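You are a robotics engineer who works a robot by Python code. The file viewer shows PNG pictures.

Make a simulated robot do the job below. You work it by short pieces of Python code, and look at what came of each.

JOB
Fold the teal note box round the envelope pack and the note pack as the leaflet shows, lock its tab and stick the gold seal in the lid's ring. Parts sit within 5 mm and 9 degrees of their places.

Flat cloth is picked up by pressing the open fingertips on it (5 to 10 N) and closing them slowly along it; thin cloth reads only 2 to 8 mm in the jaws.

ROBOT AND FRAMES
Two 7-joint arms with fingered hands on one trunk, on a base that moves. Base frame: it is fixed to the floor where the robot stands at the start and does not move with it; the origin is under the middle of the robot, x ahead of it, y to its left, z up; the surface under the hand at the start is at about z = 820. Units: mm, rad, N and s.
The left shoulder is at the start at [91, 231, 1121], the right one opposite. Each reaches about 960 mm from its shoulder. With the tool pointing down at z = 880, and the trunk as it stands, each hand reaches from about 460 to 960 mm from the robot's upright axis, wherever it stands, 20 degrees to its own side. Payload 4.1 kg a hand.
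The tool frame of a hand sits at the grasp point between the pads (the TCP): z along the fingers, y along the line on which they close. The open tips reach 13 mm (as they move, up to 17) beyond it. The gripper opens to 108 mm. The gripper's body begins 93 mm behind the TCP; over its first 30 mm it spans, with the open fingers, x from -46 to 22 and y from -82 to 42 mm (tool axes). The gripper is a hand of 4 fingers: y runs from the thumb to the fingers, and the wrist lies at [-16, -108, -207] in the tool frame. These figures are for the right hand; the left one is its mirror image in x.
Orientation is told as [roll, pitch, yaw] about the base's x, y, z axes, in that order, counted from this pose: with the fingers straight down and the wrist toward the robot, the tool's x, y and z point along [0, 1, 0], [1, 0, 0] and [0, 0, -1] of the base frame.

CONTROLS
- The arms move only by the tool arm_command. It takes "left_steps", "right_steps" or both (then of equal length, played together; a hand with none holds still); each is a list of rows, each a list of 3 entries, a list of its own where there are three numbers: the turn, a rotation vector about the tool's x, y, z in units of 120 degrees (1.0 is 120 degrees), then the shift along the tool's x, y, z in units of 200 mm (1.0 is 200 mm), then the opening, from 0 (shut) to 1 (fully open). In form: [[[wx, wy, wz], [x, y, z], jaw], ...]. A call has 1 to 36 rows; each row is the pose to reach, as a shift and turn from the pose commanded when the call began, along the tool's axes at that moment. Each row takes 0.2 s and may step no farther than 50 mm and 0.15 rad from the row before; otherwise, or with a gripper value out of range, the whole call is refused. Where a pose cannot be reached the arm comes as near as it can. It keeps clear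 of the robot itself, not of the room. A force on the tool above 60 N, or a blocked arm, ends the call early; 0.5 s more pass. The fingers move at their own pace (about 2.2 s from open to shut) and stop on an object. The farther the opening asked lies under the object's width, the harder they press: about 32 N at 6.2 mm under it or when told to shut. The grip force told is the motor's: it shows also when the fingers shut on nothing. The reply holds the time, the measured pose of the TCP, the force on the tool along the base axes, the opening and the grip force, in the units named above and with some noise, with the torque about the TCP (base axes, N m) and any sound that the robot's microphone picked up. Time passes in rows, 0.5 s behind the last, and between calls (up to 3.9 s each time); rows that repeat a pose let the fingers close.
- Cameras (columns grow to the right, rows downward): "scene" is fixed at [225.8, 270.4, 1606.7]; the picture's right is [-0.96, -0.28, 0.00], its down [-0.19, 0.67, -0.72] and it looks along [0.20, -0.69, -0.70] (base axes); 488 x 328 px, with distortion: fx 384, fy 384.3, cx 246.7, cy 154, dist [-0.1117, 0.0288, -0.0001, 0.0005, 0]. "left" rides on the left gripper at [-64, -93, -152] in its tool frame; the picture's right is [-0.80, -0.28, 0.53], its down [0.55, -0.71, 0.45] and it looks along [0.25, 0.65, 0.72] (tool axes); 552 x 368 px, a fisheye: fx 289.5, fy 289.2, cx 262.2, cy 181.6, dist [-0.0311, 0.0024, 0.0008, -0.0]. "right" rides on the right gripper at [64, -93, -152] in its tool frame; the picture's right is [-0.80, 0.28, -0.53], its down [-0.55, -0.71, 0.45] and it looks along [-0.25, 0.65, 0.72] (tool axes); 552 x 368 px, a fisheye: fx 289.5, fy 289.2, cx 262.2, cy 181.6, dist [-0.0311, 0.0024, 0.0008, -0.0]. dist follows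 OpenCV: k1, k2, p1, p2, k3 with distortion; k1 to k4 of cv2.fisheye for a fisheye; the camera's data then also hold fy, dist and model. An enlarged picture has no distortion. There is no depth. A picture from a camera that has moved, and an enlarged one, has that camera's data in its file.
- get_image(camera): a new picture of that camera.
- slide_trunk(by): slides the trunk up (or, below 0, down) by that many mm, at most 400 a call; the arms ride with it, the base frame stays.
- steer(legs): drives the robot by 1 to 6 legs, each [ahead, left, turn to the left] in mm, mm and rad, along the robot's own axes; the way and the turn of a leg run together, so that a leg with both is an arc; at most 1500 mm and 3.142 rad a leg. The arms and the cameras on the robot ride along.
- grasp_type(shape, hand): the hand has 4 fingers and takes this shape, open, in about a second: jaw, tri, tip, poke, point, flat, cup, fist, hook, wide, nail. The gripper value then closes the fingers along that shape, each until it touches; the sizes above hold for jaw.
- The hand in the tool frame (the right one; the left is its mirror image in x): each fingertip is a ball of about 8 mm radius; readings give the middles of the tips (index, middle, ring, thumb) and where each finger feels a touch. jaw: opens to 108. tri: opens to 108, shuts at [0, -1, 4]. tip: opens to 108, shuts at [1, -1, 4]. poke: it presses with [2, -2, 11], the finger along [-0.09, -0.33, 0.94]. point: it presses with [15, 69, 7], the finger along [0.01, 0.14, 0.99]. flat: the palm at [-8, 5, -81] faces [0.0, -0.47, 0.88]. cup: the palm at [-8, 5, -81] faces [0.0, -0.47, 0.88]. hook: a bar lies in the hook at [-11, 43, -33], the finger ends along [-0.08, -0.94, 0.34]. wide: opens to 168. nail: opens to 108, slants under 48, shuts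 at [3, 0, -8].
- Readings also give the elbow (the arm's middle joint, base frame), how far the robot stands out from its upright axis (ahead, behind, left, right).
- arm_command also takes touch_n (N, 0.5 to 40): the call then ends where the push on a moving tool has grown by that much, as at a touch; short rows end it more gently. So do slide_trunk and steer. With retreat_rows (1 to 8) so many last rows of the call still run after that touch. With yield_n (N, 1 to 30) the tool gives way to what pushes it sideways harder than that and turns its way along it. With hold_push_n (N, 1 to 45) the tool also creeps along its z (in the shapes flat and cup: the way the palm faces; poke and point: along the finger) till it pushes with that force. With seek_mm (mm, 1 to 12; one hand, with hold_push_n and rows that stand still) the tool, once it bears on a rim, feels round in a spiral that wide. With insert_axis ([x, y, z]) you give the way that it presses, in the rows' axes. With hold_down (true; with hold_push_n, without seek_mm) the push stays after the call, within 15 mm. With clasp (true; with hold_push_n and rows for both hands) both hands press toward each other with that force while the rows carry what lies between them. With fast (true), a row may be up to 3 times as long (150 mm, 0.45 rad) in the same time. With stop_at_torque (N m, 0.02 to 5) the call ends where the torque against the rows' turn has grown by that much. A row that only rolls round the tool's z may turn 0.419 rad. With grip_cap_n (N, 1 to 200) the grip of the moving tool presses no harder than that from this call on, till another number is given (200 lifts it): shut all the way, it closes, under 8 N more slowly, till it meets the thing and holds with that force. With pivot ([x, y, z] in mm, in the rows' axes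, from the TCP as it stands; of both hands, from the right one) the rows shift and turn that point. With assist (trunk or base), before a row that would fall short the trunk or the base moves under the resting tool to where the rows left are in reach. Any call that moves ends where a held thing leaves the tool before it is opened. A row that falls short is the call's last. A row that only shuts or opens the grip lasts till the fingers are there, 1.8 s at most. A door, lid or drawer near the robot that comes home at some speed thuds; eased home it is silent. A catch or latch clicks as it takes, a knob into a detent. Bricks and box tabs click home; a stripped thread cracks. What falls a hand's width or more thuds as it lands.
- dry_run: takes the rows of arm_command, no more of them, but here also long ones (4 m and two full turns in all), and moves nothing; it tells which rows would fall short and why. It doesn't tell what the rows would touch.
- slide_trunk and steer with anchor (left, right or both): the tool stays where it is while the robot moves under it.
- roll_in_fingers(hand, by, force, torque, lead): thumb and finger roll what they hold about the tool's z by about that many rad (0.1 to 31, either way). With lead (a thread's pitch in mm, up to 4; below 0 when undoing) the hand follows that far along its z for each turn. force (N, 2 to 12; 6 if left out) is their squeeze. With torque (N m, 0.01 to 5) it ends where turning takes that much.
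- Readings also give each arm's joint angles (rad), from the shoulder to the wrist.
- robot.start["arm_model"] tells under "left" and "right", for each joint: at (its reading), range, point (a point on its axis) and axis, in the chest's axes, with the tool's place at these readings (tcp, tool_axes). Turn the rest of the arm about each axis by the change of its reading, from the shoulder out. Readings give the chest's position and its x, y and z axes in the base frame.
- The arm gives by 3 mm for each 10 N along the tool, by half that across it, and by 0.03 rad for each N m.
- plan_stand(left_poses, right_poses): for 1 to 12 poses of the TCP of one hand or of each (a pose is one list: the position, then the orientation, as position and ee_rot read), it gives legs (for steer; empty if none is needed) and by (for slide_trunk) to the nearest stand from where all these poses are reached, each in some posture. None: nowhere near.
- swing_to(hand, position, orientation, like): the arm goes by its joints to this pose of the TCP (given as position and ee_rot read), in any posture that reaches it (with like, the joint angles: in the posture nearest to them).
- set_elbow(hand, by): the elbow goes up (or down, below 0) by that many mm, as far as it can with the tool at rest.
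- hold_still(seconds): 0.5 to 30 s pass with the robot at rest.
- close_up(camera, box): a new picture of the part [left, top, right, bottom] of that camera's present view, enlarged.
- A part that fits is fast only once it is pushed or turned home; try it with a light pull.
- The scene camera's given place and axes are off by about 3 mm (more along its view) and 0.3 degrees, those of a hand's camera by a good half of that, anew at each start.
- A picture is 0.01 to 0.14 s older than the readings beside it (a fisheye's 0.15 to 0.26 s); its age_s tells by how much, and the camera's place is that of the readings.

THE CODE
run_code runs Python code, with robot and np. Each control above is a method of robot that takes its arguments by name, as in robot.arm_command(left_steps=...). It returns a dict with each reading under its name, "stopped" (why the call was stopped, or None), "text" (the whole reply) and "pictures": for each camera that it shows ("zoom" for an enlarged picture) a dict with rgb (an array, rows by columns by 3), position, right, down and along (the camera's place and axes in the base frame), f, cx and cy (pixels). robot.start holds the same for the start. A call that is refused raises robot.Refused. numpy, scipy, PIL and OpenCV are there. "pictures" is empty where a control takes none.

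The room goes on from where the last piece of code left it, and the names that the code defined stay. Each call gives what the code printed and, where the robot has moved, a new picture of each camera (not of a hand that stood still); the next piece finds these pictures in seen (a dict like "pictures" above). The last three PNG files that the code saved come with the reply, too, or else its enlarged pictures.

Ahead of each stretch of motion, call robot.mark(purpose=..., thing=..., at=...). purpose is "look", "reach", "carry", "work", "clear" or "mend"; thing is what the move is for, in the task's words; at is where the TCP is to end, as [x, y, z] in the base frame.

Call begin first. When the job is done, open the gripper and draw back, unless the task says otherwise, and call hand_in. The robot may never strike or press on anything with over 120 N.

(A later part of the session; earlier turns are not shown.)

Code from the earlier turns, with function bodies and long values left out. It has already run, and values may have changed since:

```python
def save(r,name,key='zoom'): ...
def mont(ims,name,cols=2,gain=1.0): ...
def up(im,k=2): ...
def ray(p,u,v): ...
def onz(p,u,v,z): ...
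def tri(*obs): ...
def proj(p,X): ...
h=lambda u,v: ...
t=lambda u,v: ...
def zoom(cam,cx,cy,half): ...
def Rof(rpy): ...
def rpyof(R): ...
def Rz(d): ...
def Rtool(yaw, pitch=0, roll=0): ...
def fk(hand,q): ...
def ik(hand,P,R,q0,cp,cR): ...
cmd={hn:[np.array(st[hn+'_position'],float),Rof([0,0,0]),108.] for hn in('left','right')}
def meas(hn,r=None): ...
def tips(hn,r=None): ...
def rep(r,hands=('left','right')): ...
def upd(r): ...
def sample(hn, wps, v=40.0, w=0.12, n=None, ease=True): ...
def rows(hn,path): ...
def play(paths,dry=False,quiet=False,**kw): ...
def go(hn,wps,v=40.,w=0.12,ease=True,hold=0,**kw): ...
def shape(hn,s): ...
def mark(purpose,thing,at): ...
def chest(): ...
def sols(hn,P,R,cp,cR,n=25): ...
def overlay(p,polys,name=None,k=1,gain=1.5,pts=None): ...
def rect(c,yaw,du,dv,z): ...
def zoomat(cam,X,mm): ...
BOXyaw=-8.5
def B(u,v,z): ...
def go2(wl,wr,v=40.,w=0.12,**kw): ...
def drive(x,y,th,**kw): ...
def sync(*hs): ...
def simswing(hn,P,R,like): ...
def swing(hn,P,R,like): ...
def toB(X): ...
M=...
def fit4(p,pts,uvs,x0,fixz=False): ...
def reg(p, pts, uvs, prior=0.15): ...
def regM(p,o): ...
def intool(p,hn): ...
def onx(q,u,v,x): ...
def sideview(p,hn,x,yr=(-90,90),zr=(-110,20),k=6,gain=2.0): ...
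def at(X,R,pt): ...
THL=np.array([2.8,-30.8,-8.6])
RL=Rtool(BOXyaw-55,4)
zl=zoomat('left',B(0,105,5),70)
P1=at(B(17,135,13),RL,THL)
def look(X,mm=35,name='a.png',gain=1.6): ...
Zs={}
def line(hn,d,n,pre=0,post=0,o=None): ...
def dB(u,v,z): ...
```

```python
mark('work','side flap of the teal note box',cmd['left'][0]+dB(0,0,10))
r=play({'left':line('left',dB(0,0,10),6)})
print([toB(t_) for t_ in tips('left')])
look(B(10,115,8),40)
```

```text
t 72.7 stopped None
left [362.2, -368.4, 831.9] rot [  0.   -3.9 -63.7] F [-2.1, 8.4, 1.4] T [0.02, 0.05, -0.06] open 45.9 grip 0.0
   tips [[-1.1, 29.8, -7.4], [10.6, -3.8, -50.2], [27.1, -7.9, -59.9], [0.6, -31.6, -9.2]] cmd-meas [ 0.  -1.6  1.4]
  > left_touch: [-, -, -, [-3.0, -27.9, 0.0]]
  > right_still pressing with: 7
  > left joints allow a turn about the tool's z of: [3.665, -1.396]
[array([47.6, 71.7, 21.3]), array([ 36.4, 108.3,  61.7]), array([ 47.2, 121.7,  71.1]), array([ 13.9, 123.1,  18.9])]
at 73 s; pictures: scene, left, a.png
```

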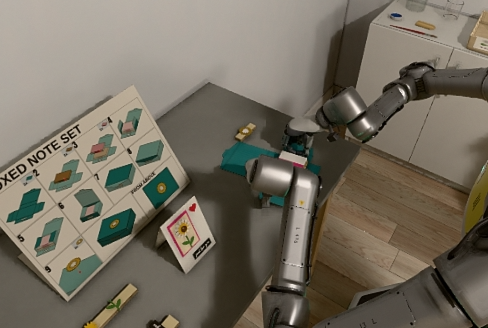

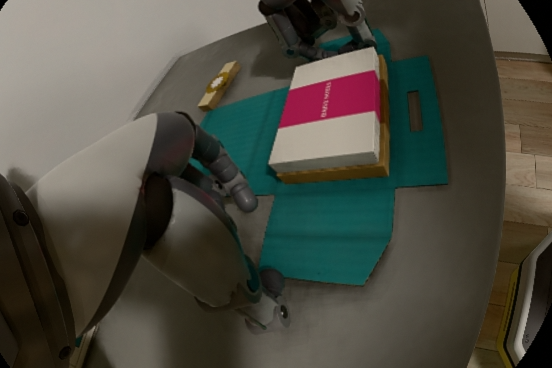

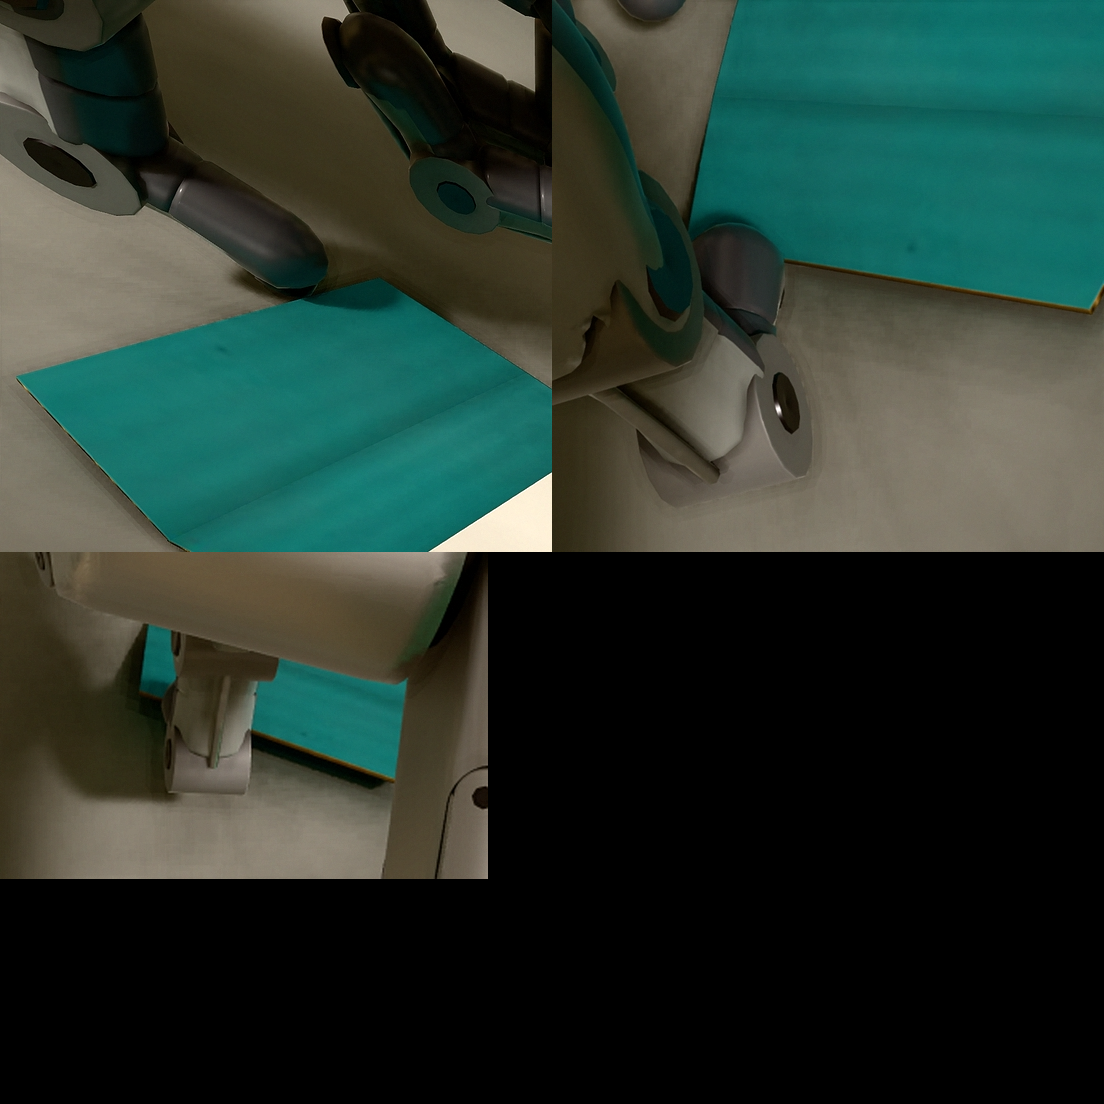

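```python
P0L=cmd['left'][0]-dB(0,-0.65,9.3)
def arc(hn,P0,dirB,Rad,t0,t1,n,R=None,o=None):
    R=cmd[hn][1] if R is None else R;o=cmd[hn][2] if o is None else o
    d=dB(*dirB,0)
    return [(P0+d*Rad*(1-np.cos(t))+np.array([0,0,Rad*np.sin(t)]),R,o) for t in np.radians(np.linspace(t0,t1,n+1)[1:])]
pth=arc('left',P0L,(0,-1),63.0,8.4,50,10)
mark('work','side wall of the teal note box',pth[-1][0])
r=play({'left':pth})
print([toB(t_) for t_ in tips('left')])
look(B(0,85,25),65)
```

```text
t 75.2 stopped None
left [358.5, -392.8, 871.2] rot [  0.   -4.  -63.5] F [0.0, 0.0, -1.1] T [0.02, 0.0, 0.01] open 44.4 grip 0.1
   tips [[-1.1, 29.8, -7.4], [10.6, -3.8, -50.2], [27.1, -7.9, -59.9], [1.8, -30.5, -7.6]] cmd-meas [0.5 1.2 1.1]
  > right_still pressing with: 7
  > left joints allow a turn about the tool's z of: [3.665, -1.222]
[array([47.6, 47.1, 60.6]), array([ 36.3,  83.7, 101. ]), array([ 47.1,  97.1, 110.4]), array([15.5, 98.1, 56.7])]
at 75 s; pictures: scene, left, a.png
```

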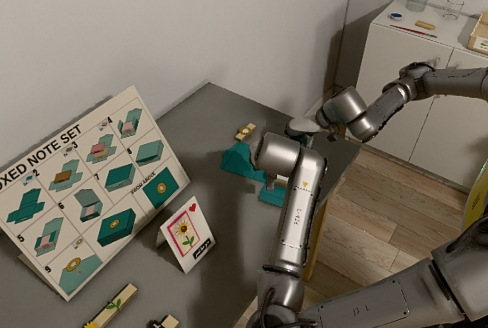

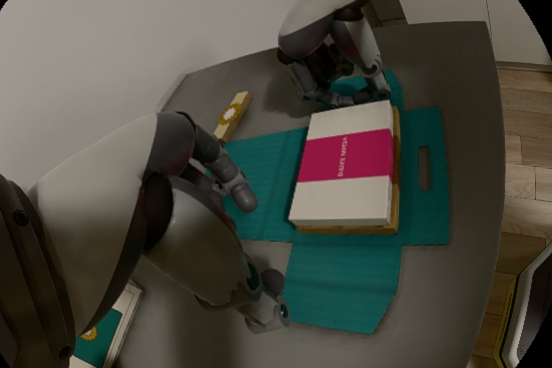

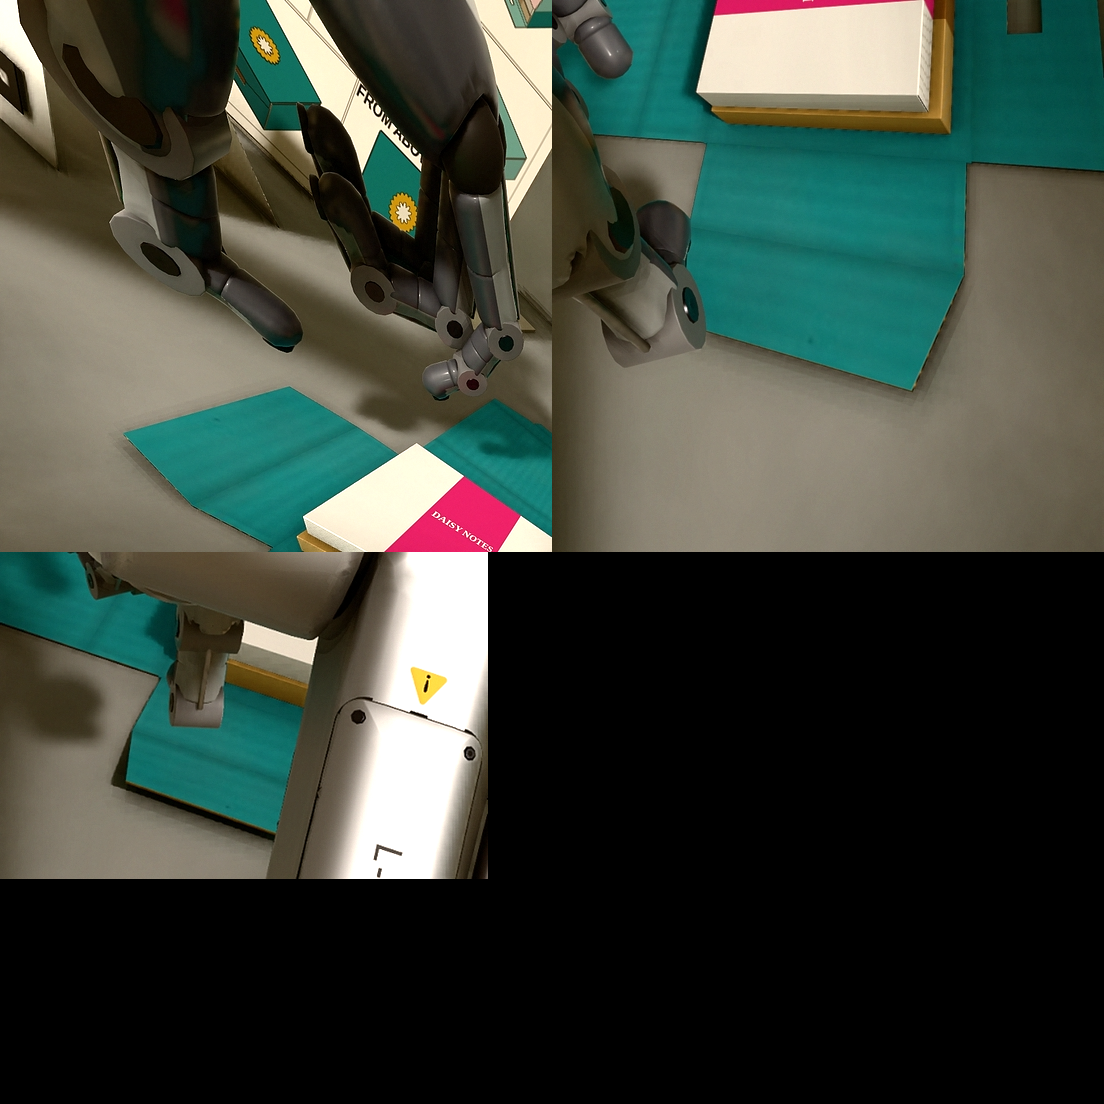

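```python
zr=zoomat('right',B(0,80,5),70); zl=zoomat('left',B(-15,70,5),85)
mont([up(zr['rgb'])],'a.png',1,1.6);mont([up(zl['rgb'])],'b.png',1,1.6)
```

```text
at 75 s; pictures: a.png, b.png
```

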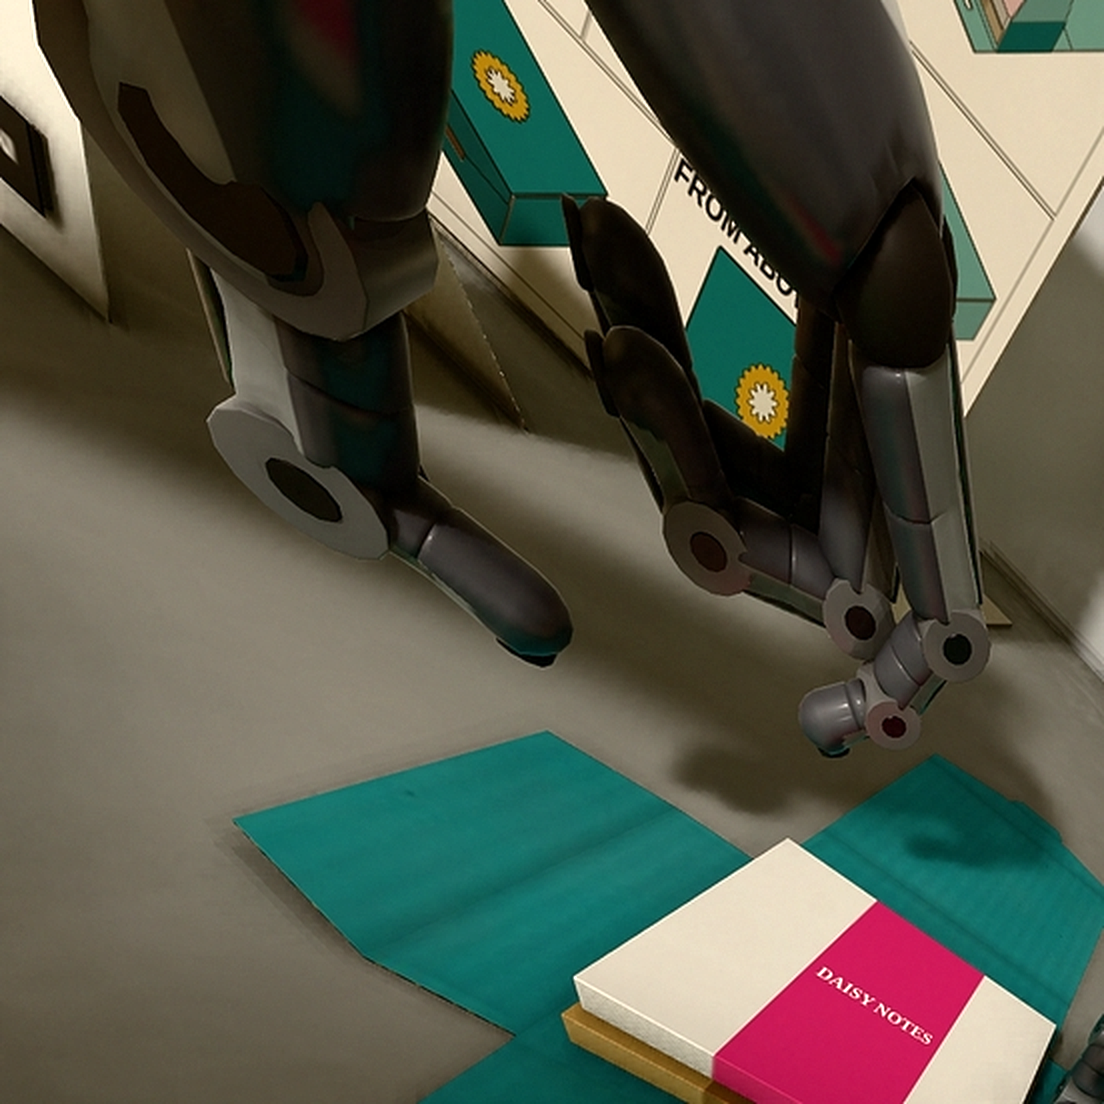

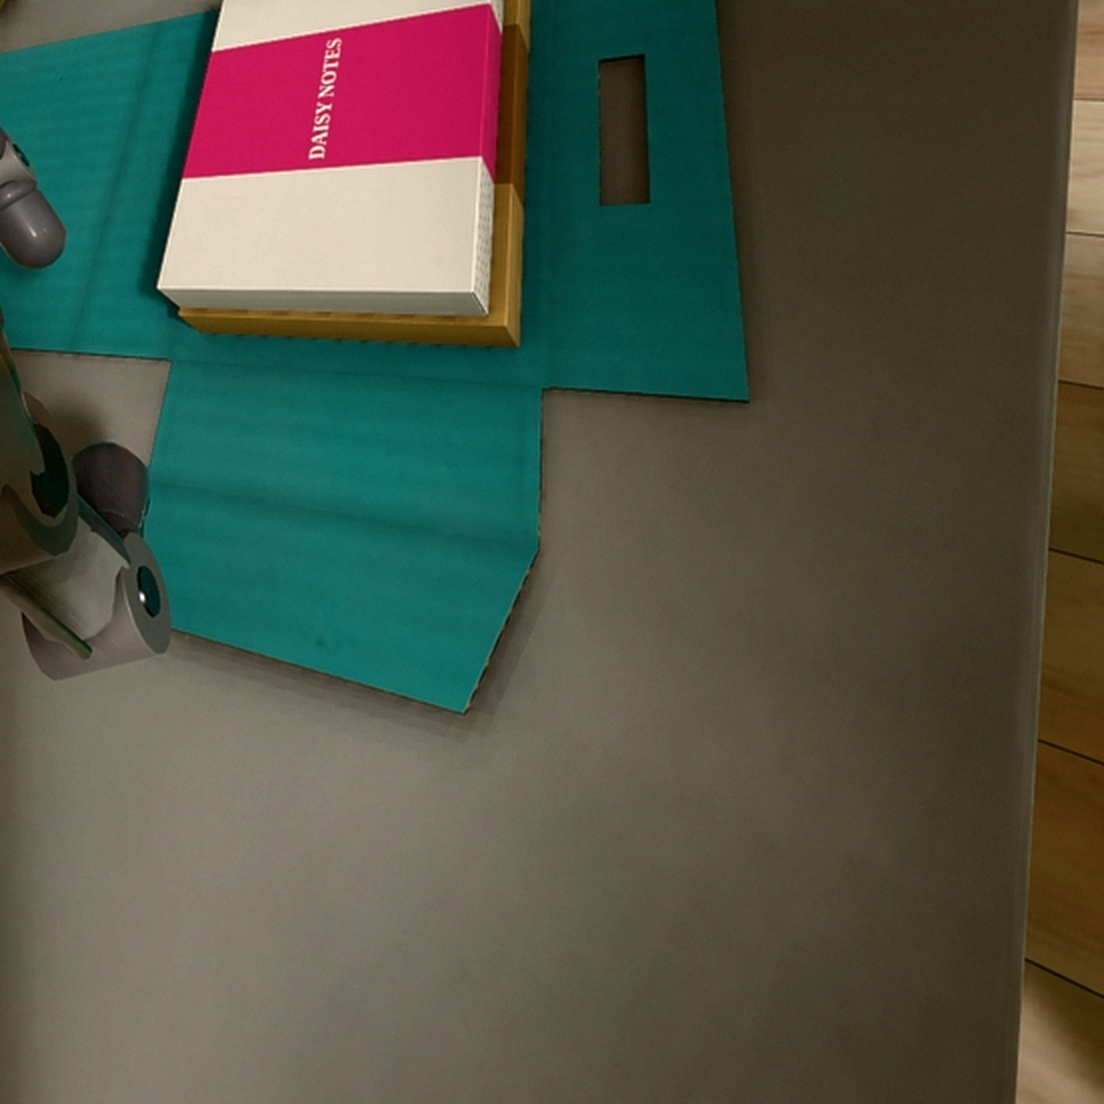

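```python
for n,a,b in(('dustLF',(233,821),(465,711)),('wallLF',(366,957),(538,549)),('baseFL',(514,1032),(542,388)),('noteNL',(574,977),(474,292)),('noteFL',(787,838),(158,290)),('envNLb',(572,1031),(520,347))):
    X,e=tri((zr,*h(*a)),(zl,*h(*b)));print(n,toB(X),round(e,1))
o={'frontL':(749,400),'baseFL':(542,388),'baseBL':(169,359),'slot1':(650,203),'slot2':(644,54),'slot3':(598,59),'slot4':(600,206)}
print(fit4(zl,[M[k]+(1,) for k in o],[h(*v) for v in o.values()],[316,-459,820,-8.5],True))
cL_=regM(zl,o)
def onu(q,u,v,x): return onx(q,u,v,x)
print(onx(cL_,*h(465,711),-35),onx(cL_,*h(538,549),-45),onz(cL_,*h(474,292),27),onz(cL_,*h(158,290),27),onz(cL_,*h(520,347),1))
```

```text
dustLF [-37.1 119.3  11. ] 1.1
wallLF [-46.4  88.8   2.8] 1.1
baseFL [-46.6  57.6   4.2] 1.0
noteNL [-38.4  47.2  28.8] 0.8
noteFL [35.  48.  28.9] 0.5
envNLb [-41.6  49.4   6. ] 0.0
(array([ 315.6, -465.1,  820. ,   -8.2]), np.float64(1.9494709945075073))
reg shift [ 0.3  5.3 -2.2] rot deg [ 0.   0.1 -0.2] res 0.9
[-35.  124.5   8. ] [-45.   94.3   2. ] [-37.2  52.4  27. ] [35.8 53.  27. ] [-40.6  53.8   1. ]
at 75 s; pictures: none, as the robot has not moved
```

```python
BOX=np.array([315.6,-465.1,820]);BOXyaw=-8.2
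def edge(th,ph,L1=33.3,L2=30.):
    a,b=np.radians(th),np.radians(th+ph);return np.array([62.2+L1*np.cos(a)+L2*np.cos(b),L1*np.sin(a)+L2*np.sin(b)])
THL=np.array([1.8,-30.8,-8.4])
W=lambda u,v,z,R=RL,pt=THL,o=46,s=None:(at(B(u,v,z),R,pt),R,o)+((s,) if s else ())
wp=[W(10,132,45,s=20),W(10,139,22,s=14),W(10,136,12,s=6),W(10,129.5,11.8,s=3.5)]
for th,ph,s in((4,22,4),(12,33,5),(25,42,6),(40,50,6)):
    e=edge(th,ph);wp.append(W(10,e[0]+4.6,e[1]+3.5,s=s))
mark('mend','side wall of the teal note box',wp[-1][0])
r=go('left',wp)
print([toB(t_) for t_ in tips('left')])
look(B(0,85,25),65)
```

```text
t 79.8 stopped None
left [351.0, -405.9, 868.0] rot [ -0.1  -4.1 -63.6] F [0.9, 1.1, 0.4] T [-0.05, -0.02, 0.03] open 46.6 grip 0.1
   tips [[-0.4, 32.1, -7.2], [10.6, -3.8, -50.2], [27.1, -7.9, -59.9], [2.3, -32.0, -8.8]] cmd-meas [0.  1.9 0.7]
  > left_touch: [-, -, -, [-3.0, -29.2, 0.4]]
  > right_still pressing with: 7
  > left joints allow a turn about the tool's z of: [3.665, -1.047]
[array([44.2, 37.5, 57.5]), array([31.2, 75.7, 97.8]), array([ 42.1,  89. , 107.2]), array([10. , 91.7, 54.5])]
at 80 s; pictures: scene, left, a.png
```

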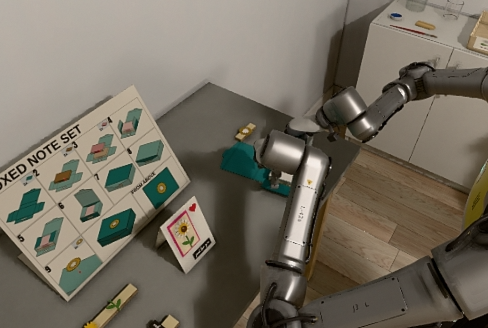

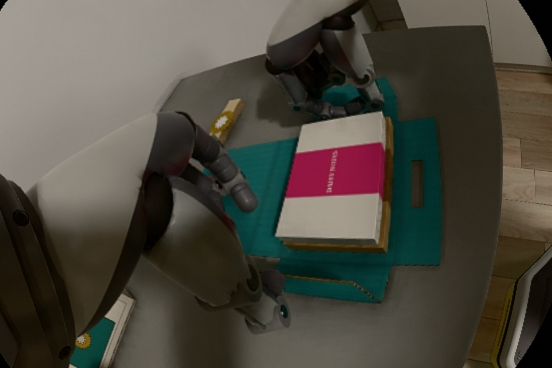

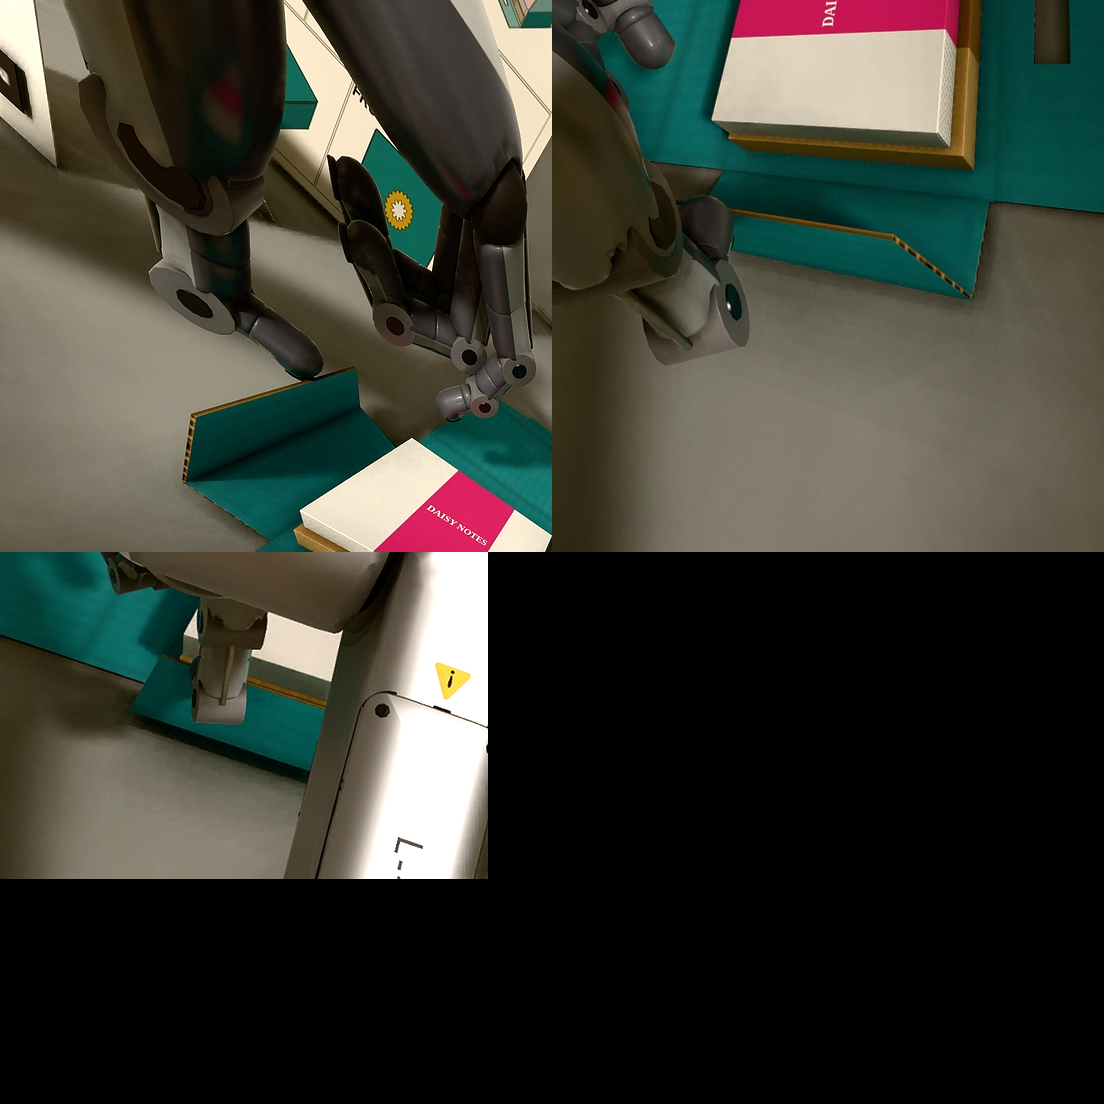

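```python
def th_pt(hn,o):
    s=1 if hn=='left' else -1
    return np.array([s*np.interp(o,[0,46,108],[-1,1.8,6.8]),np.interp(o,[0,46,108],[-7.5,-30.8,-61.6]),np.interp(o,[0,48,75,108],[-8.2,-8.4,3,1.8])])
def WT(hn,u,v,z,yaw,pitch,o,s=None):
    R=Rtool(BOXyaw+yaw,pitch);return (at(B(u,v,z),R,th_pt(hn,o)),R,o)+((s,) if s else ())
wp=[WT('left',8,112,56,-55,6,46,8),WT('left',6,130,50,-58,14,75,7),WT('left',4,130,28,-60,24,108,8),WT('left',4,122,13,-60,25,108,7)]
d=go('left',wp+[WT('left',4,62,29,-60,25,108)],dry=True)
if 'short' not in d['text']:
    mark('work','side wall of the teal note box',wp[-1][0])
    r=go('left',wp,w=0.08);print(r['left_joint angles'],r['left_elbow'])
    print([toB(t_) for t_ in tips('left')])
look(B(0,90,25),65)
```

```text
every row is in reach
left fingertips at the last pose, as now bent (base frame): [[351.0, -484.0, 895.0], [343.0, -433.0, 920.0], [356.0, -420.0, 927.0], [332.0, -429.0, 870.0]]
t 83.3 stopped None
left [351.1, -399.3, 860.8] rot [ -0.3 -25.2 -68.2] F [0.2, -0.2, 0.1] T [0.03, -0.01, -0.03] open 103.8 grip 0.0
   tips [[0.5, 60.9, 3.4], [10.6, -3.8, -50.2], [27.1, -7.9, -59.9], [6.7, -62.4, 1.1]] cmd-meas [-0.   0.7 -0.1]
  > right_still pressing with: 7
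  > left joints allow a turn about the tool's z of: [5.061, -1.571]
[0.424, 0.684, -0.686, 2.194, 0.623, -0.859, 0.258] [155.8, 73.6, 894.4]
[array([54.5, 21.5, 63.7]), array([22.7, 97.1, 84.6]), array([ 33.2, 112.1,  91.5]), array([  3.5, 122. ,  13.2])]
at 83 s; pictures: scene, left, a.png
```

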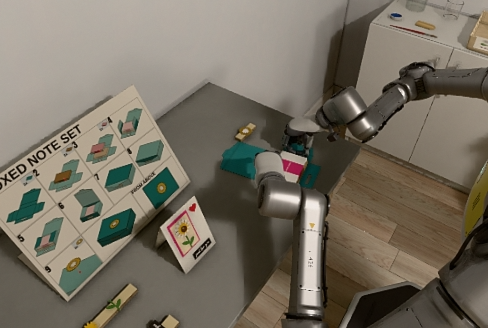

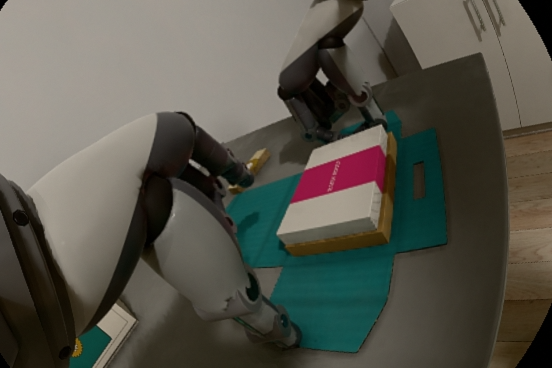

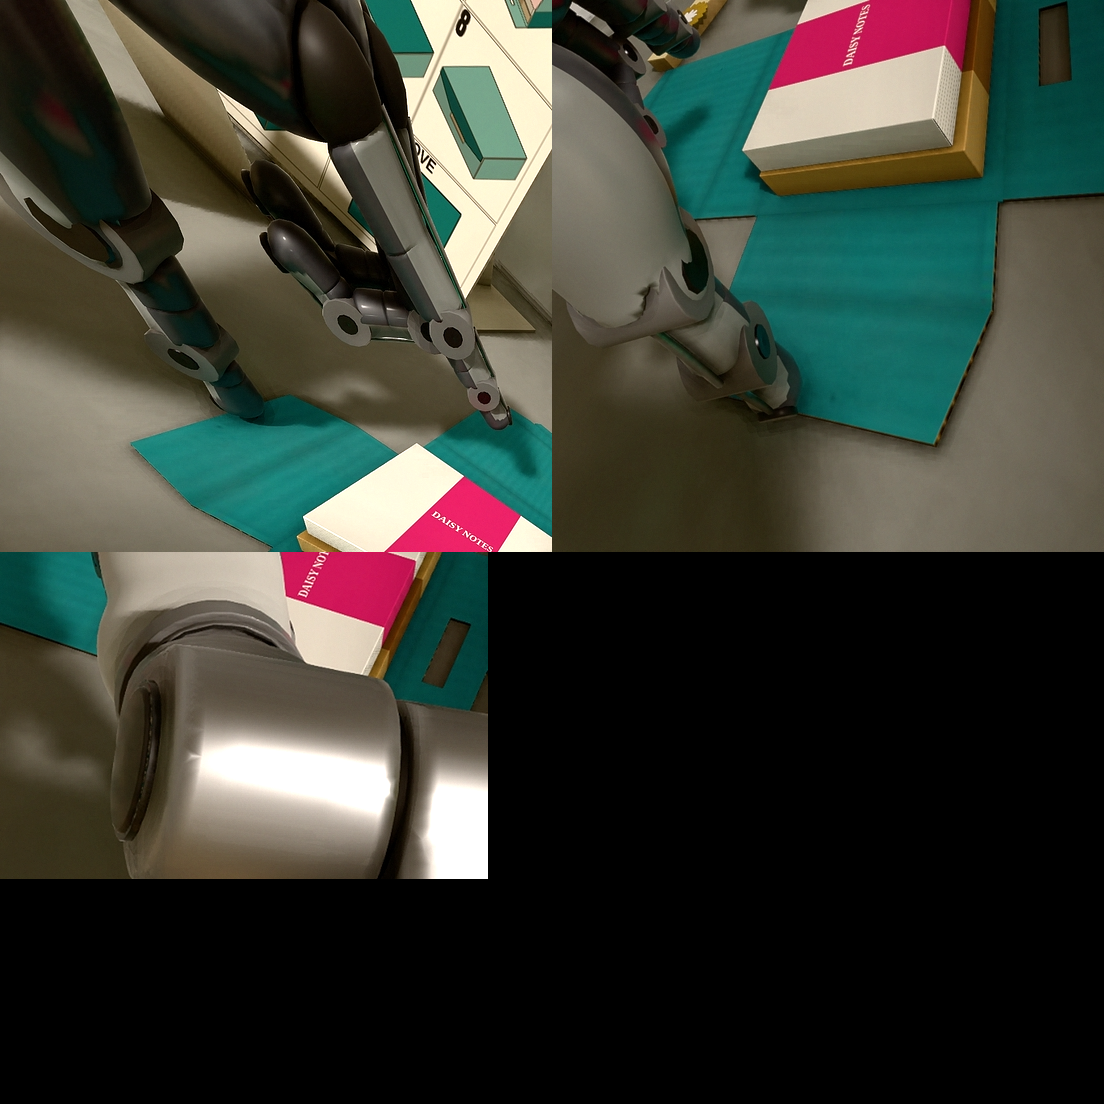

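```python
wp=[WT('left',4,141,12,-60,25,108,6)]
mark('mend','side wall of the teal note box',wp[-1][0])
r=go('left',wp)
print([toB(t_) for t_ in tips('left')])
zr=zoomat('right',B(0,80,5),70); zl=zoomat('left',B(-15,80,5),75)
mont([up(zr['rgb'])],'a.png',1,1.6);mont([up(zl['rgb'])],'b.png',1,1.6)
```

```text
t 84.6 stopped None
left [355.5, -382.2, 858.1] rot [ -0.3 -25.2 -68.2] F [-0.1, -0.6, 0.5] T [0.0, 0.0, 0.0] open 103.7 grip 0.1
   tips [[0.5, 60.9, 3.4], [10.6, -3.8, -50.2], [27.1, -7.9, -59.9], [7.1, -61.2, 0.6]] cmd-meas [-1.7  2.4  1.6]
  > right_still pressing with: 7
  > left joints allow a turn about the tool's z of: [5.061, -1.745]
[array([56.4, 39. , 61. ]), array([ 24.7, 114.6,  81.9]), array([ 35.1, 129.7,  88.8]), array([  6.2, 139. ,  11.5])]
at 85 s; pictures: scene, left, a.png, b.png
```

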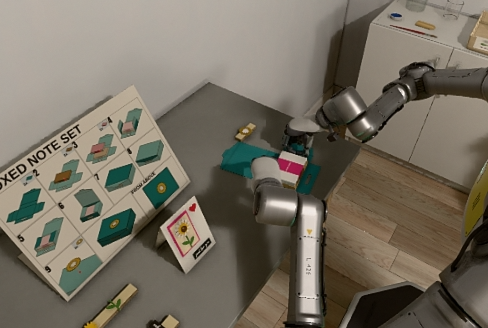

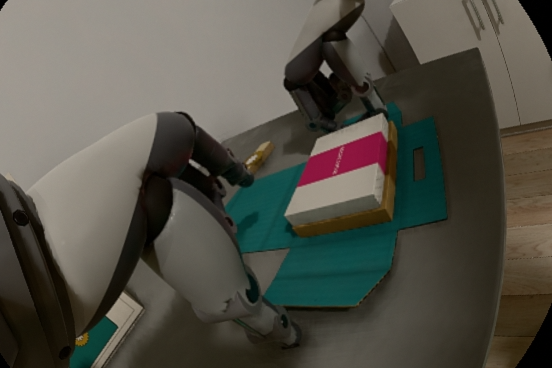

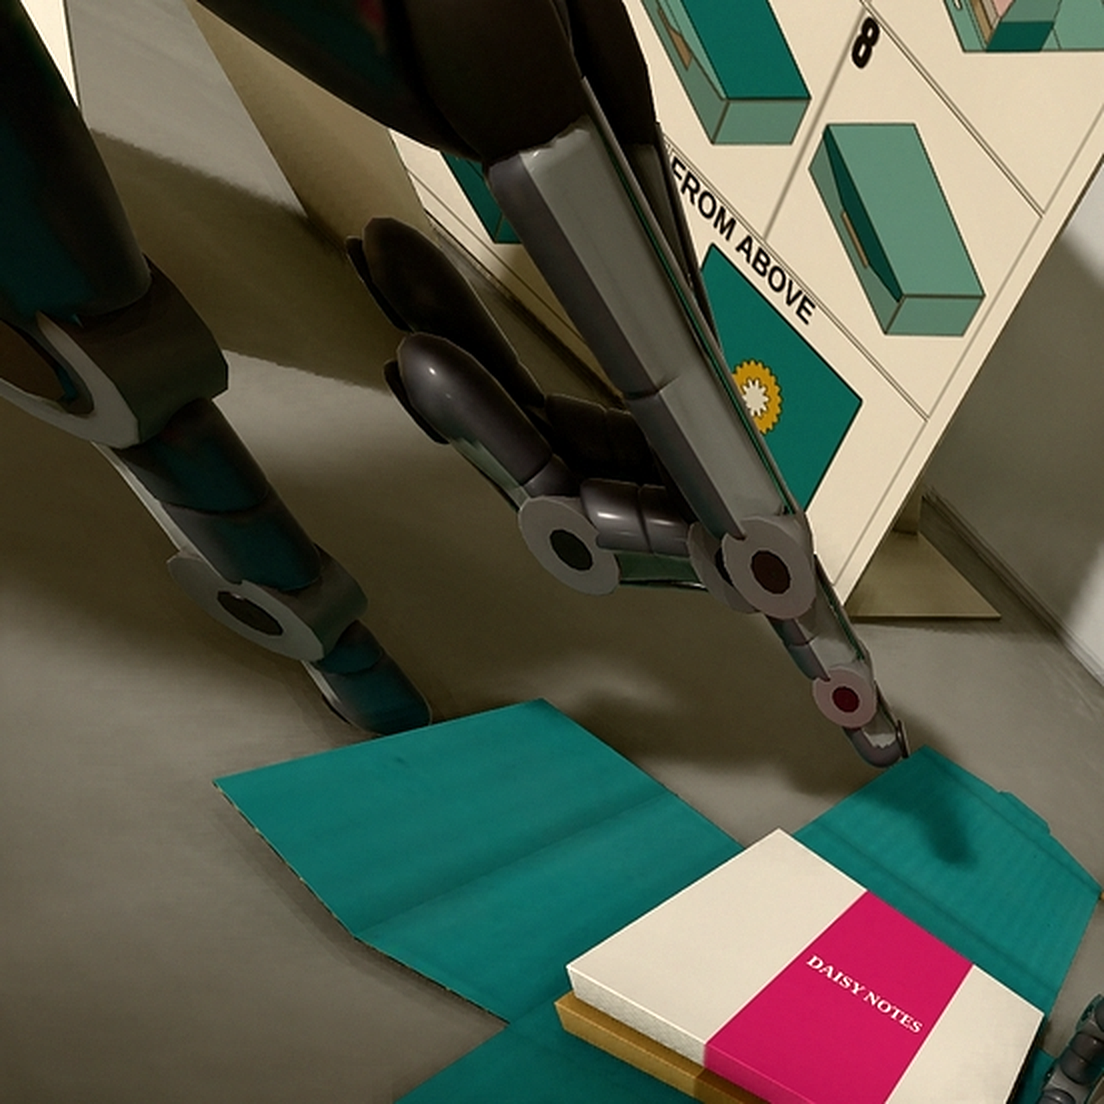

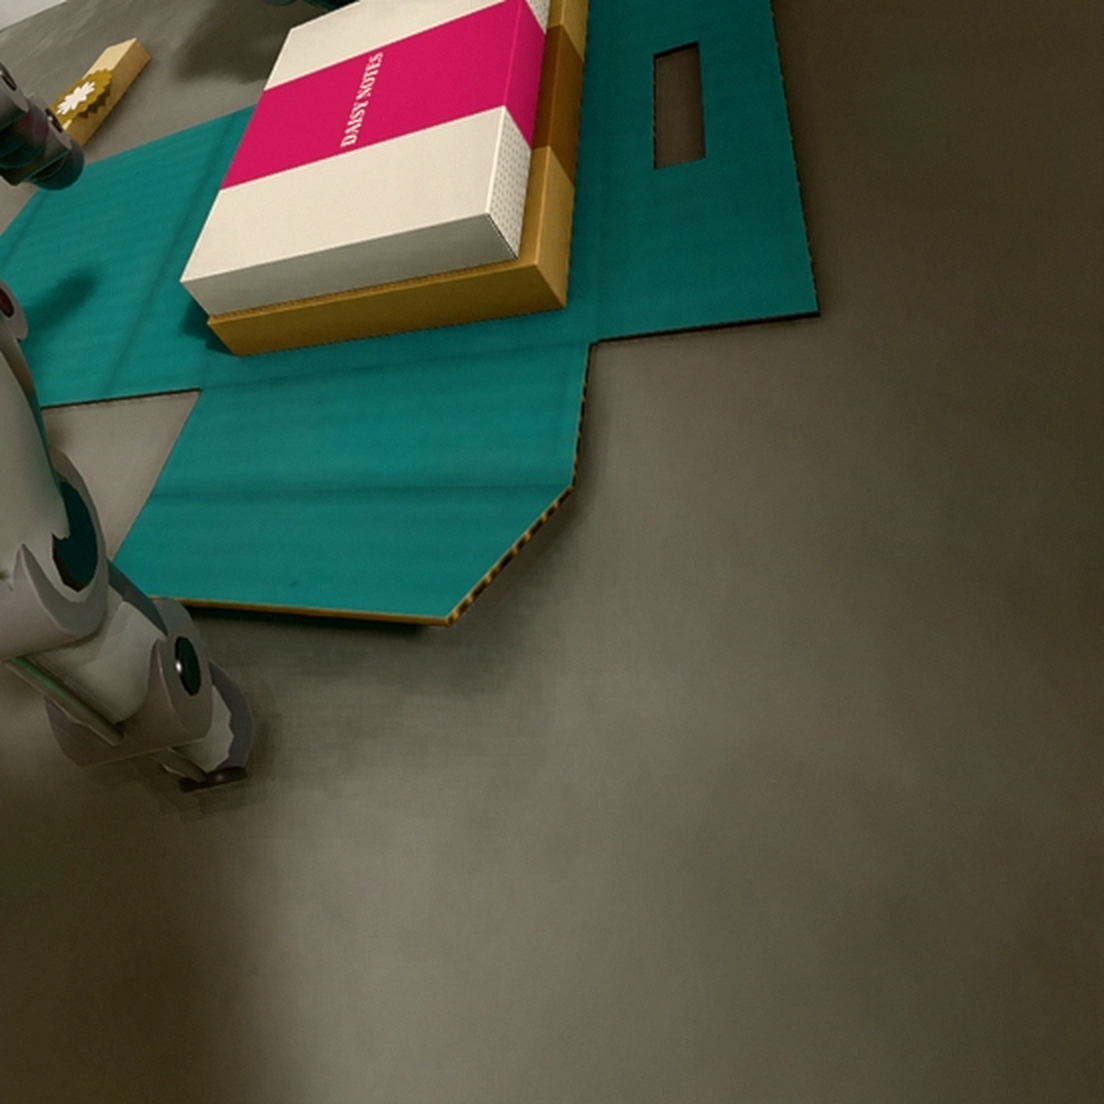

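```python
o={'frontL':(818,312),'baseFL':(591,342),'baseBL':(201,388),'slot1':(705,159),'slot2':(698,40),'slot3':(653,53),'slot4':(655,169)}
print(fit4(zl,[M[k]+(1.5,) for k in o],[h(*v) for v in o.values()],[316,-459,820,-8.5],True))
cL_=regM(zl,o)
print(onx(cL_,*h(447,618),-35),onx(cL_,*h(571,486),-45))
for n,a,b in(('dustLF',(215,779),(447,618)),('wallLF',(355,933),(571,486)),('baseFL',(508,1022),(591,342))):
    X,e=tri((zr,*h(*a)),(zl,*h(*b)));print(n,toB(X),round(e,1))
```

```text
(array([ 313.9, -463.3,  820. ,   -8.1]), np.float64(0.7607716385666237))
reg shift [ 1.8 -1.3 -0.4] rot deg [ 0.2 -0.  -0. ] res 0.8
[-35.  122.9  18.1] [-45.   94.5   5.5]
dustLF [-37.  124.4  18.2] 0.0
wallLF [-46.7  95.6   5.1] 0.0
baseFL [-47.4  64.3   1.7] 0.2
at 85 s; pictures: none, as the robot has not moved
```

```python
BOX=np.array([313.9,-463.3,820]);BOXyaw=-8.1
wp=[WT('left',6,v,z,-60,25,108,s) for v,z,s in((129,11.5,5),(126,19,4),(118,29.5,5),(102,42,7),(89.5,45,7),(80,33,6),(69.5,27,6))]
mark('work','side wall of the teal note box',wp[-1][0])
r=go('left',wp)
print([toB(t_) for t_ in tips('left')])
look(B(0,60,30),65)
```

```text
t 88.7 stopped None
left [343.8, -452.5, 873.0] rot [ -0.3 -25.1 -68.2] F [-0.2, 1.6, 0.8] T [0.06, 0.02, 0.02] open 101.2 grip 0.1
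   tips [[0.5, 60.9, 3.4], [10.6, -3.8, -50.2], [27.1, -7.9, -59.9], [7.1, -58.1, 2.1]] cmd-meas [0.1 3.5 1.7]
  > left_touch: [-, -, -, [4.1, -66.2, 9.9]]
  > right_still pressing with: 7
  > left joints allow a turn about the tool's z of: [5.236, -1.396]
[array([ 56.7, -33.9,  75.7]), array([25.2, 41.7, 96.8]), array([ 35.6,  56.7, 103.8]), array([ 8.4, 63.3, 26.4])]
at 89 s; pictures: scene, left, a.png
```

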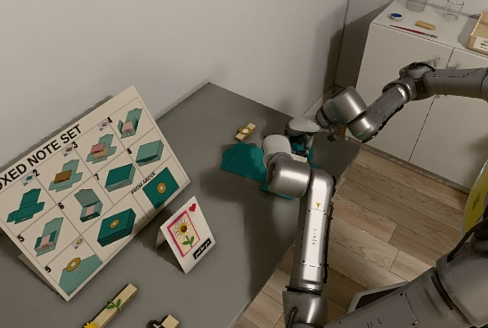

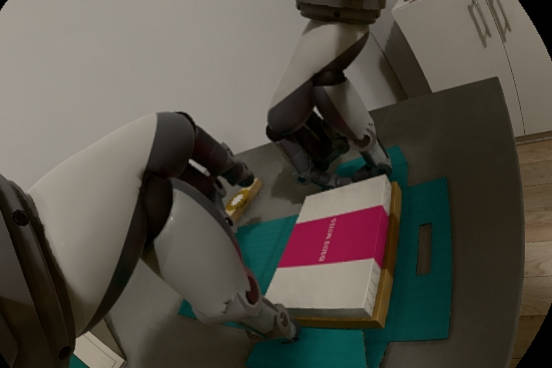

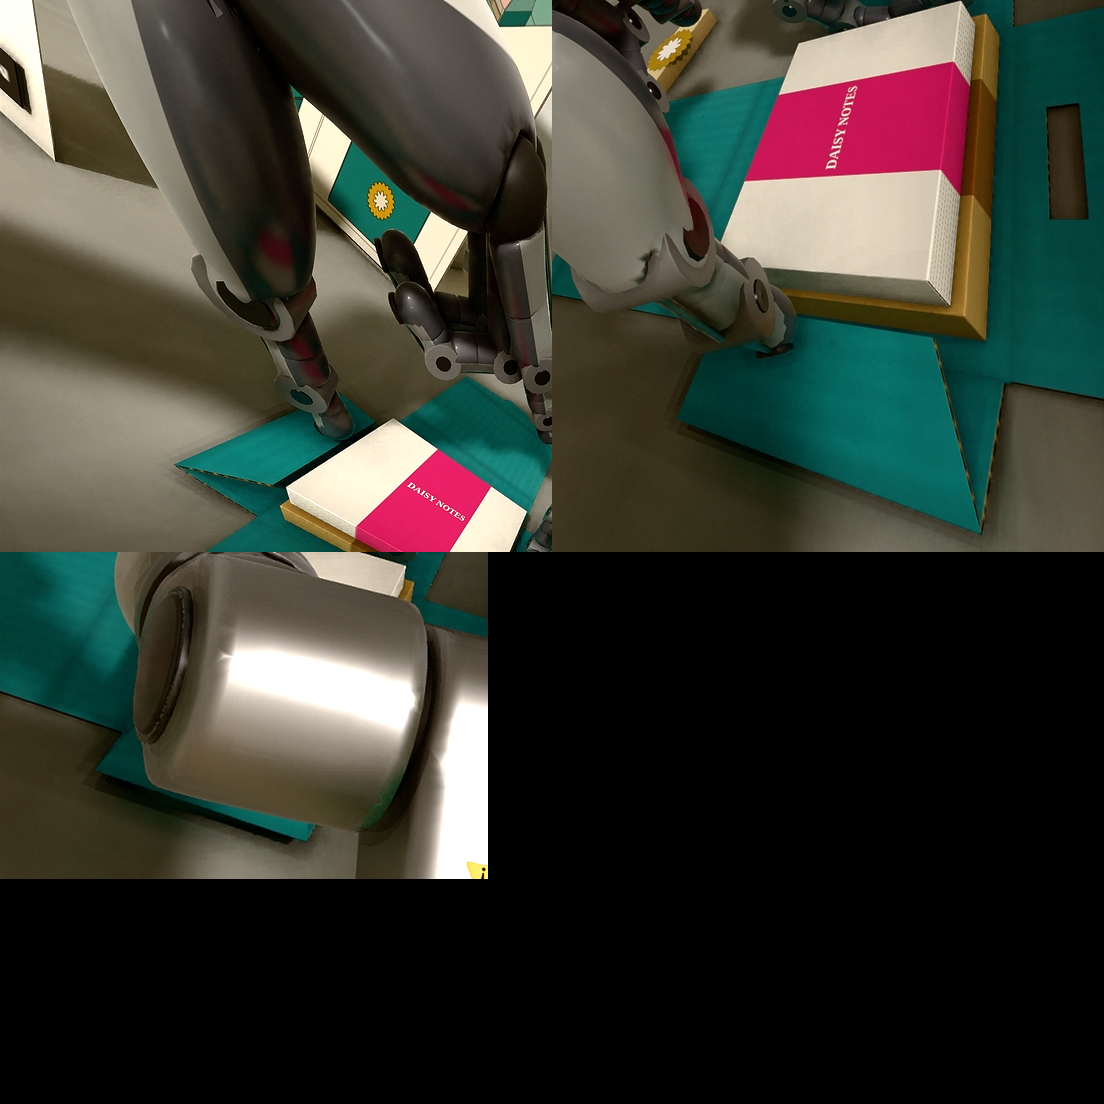

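```python
wp=[WT('left',6,v,z,-60,25,108,s) for v,z,s in((78,42,8),(105,50,12),(134,36,12),(138,12,10))]
mark('mend','side wall of the teal note box',wp[-1][0])
r=go('left',wp)
print([toB(t_) for t_ in tips('left')])
zr=zoomat('right',B(0,80,5),70); zl=zoomat('left',B(-15,80,5),75)
mont([up(zr['rgb'])],'a.png',1,1.6);mont([up(zl['rgb'])],'b.png',1,1.6)
```

```text
t 92.0 stopped None
left [352.4, -383.8, 858.0] rot [ -0.3 -25.2 -68.2] F [-0.3, 0.2, 0.4] T [0.01, 0.01, 0.0] open 106.5 grip 0.0
   tips [[0.5, 60.9, 3.4], [10.6, -3.8, -50.2], [27.1, -7.9, -59.9], [7.0, -60.4, 1.5]] cmd-meas [1.1 2.6 1.7]
  > right_still pressing with: 7
  > left joints allow a turn about the tool's z of: [5.061, -1.571]
[array([55.5, 35.4, 60.9]), array([ 24. , 111. ,  81.8]), array([ 34.4, 126.1,  88.7]), array([  6. , 134.4,  10.9])]
at 92 s; pictures: scene, left, a.png, b.png
```

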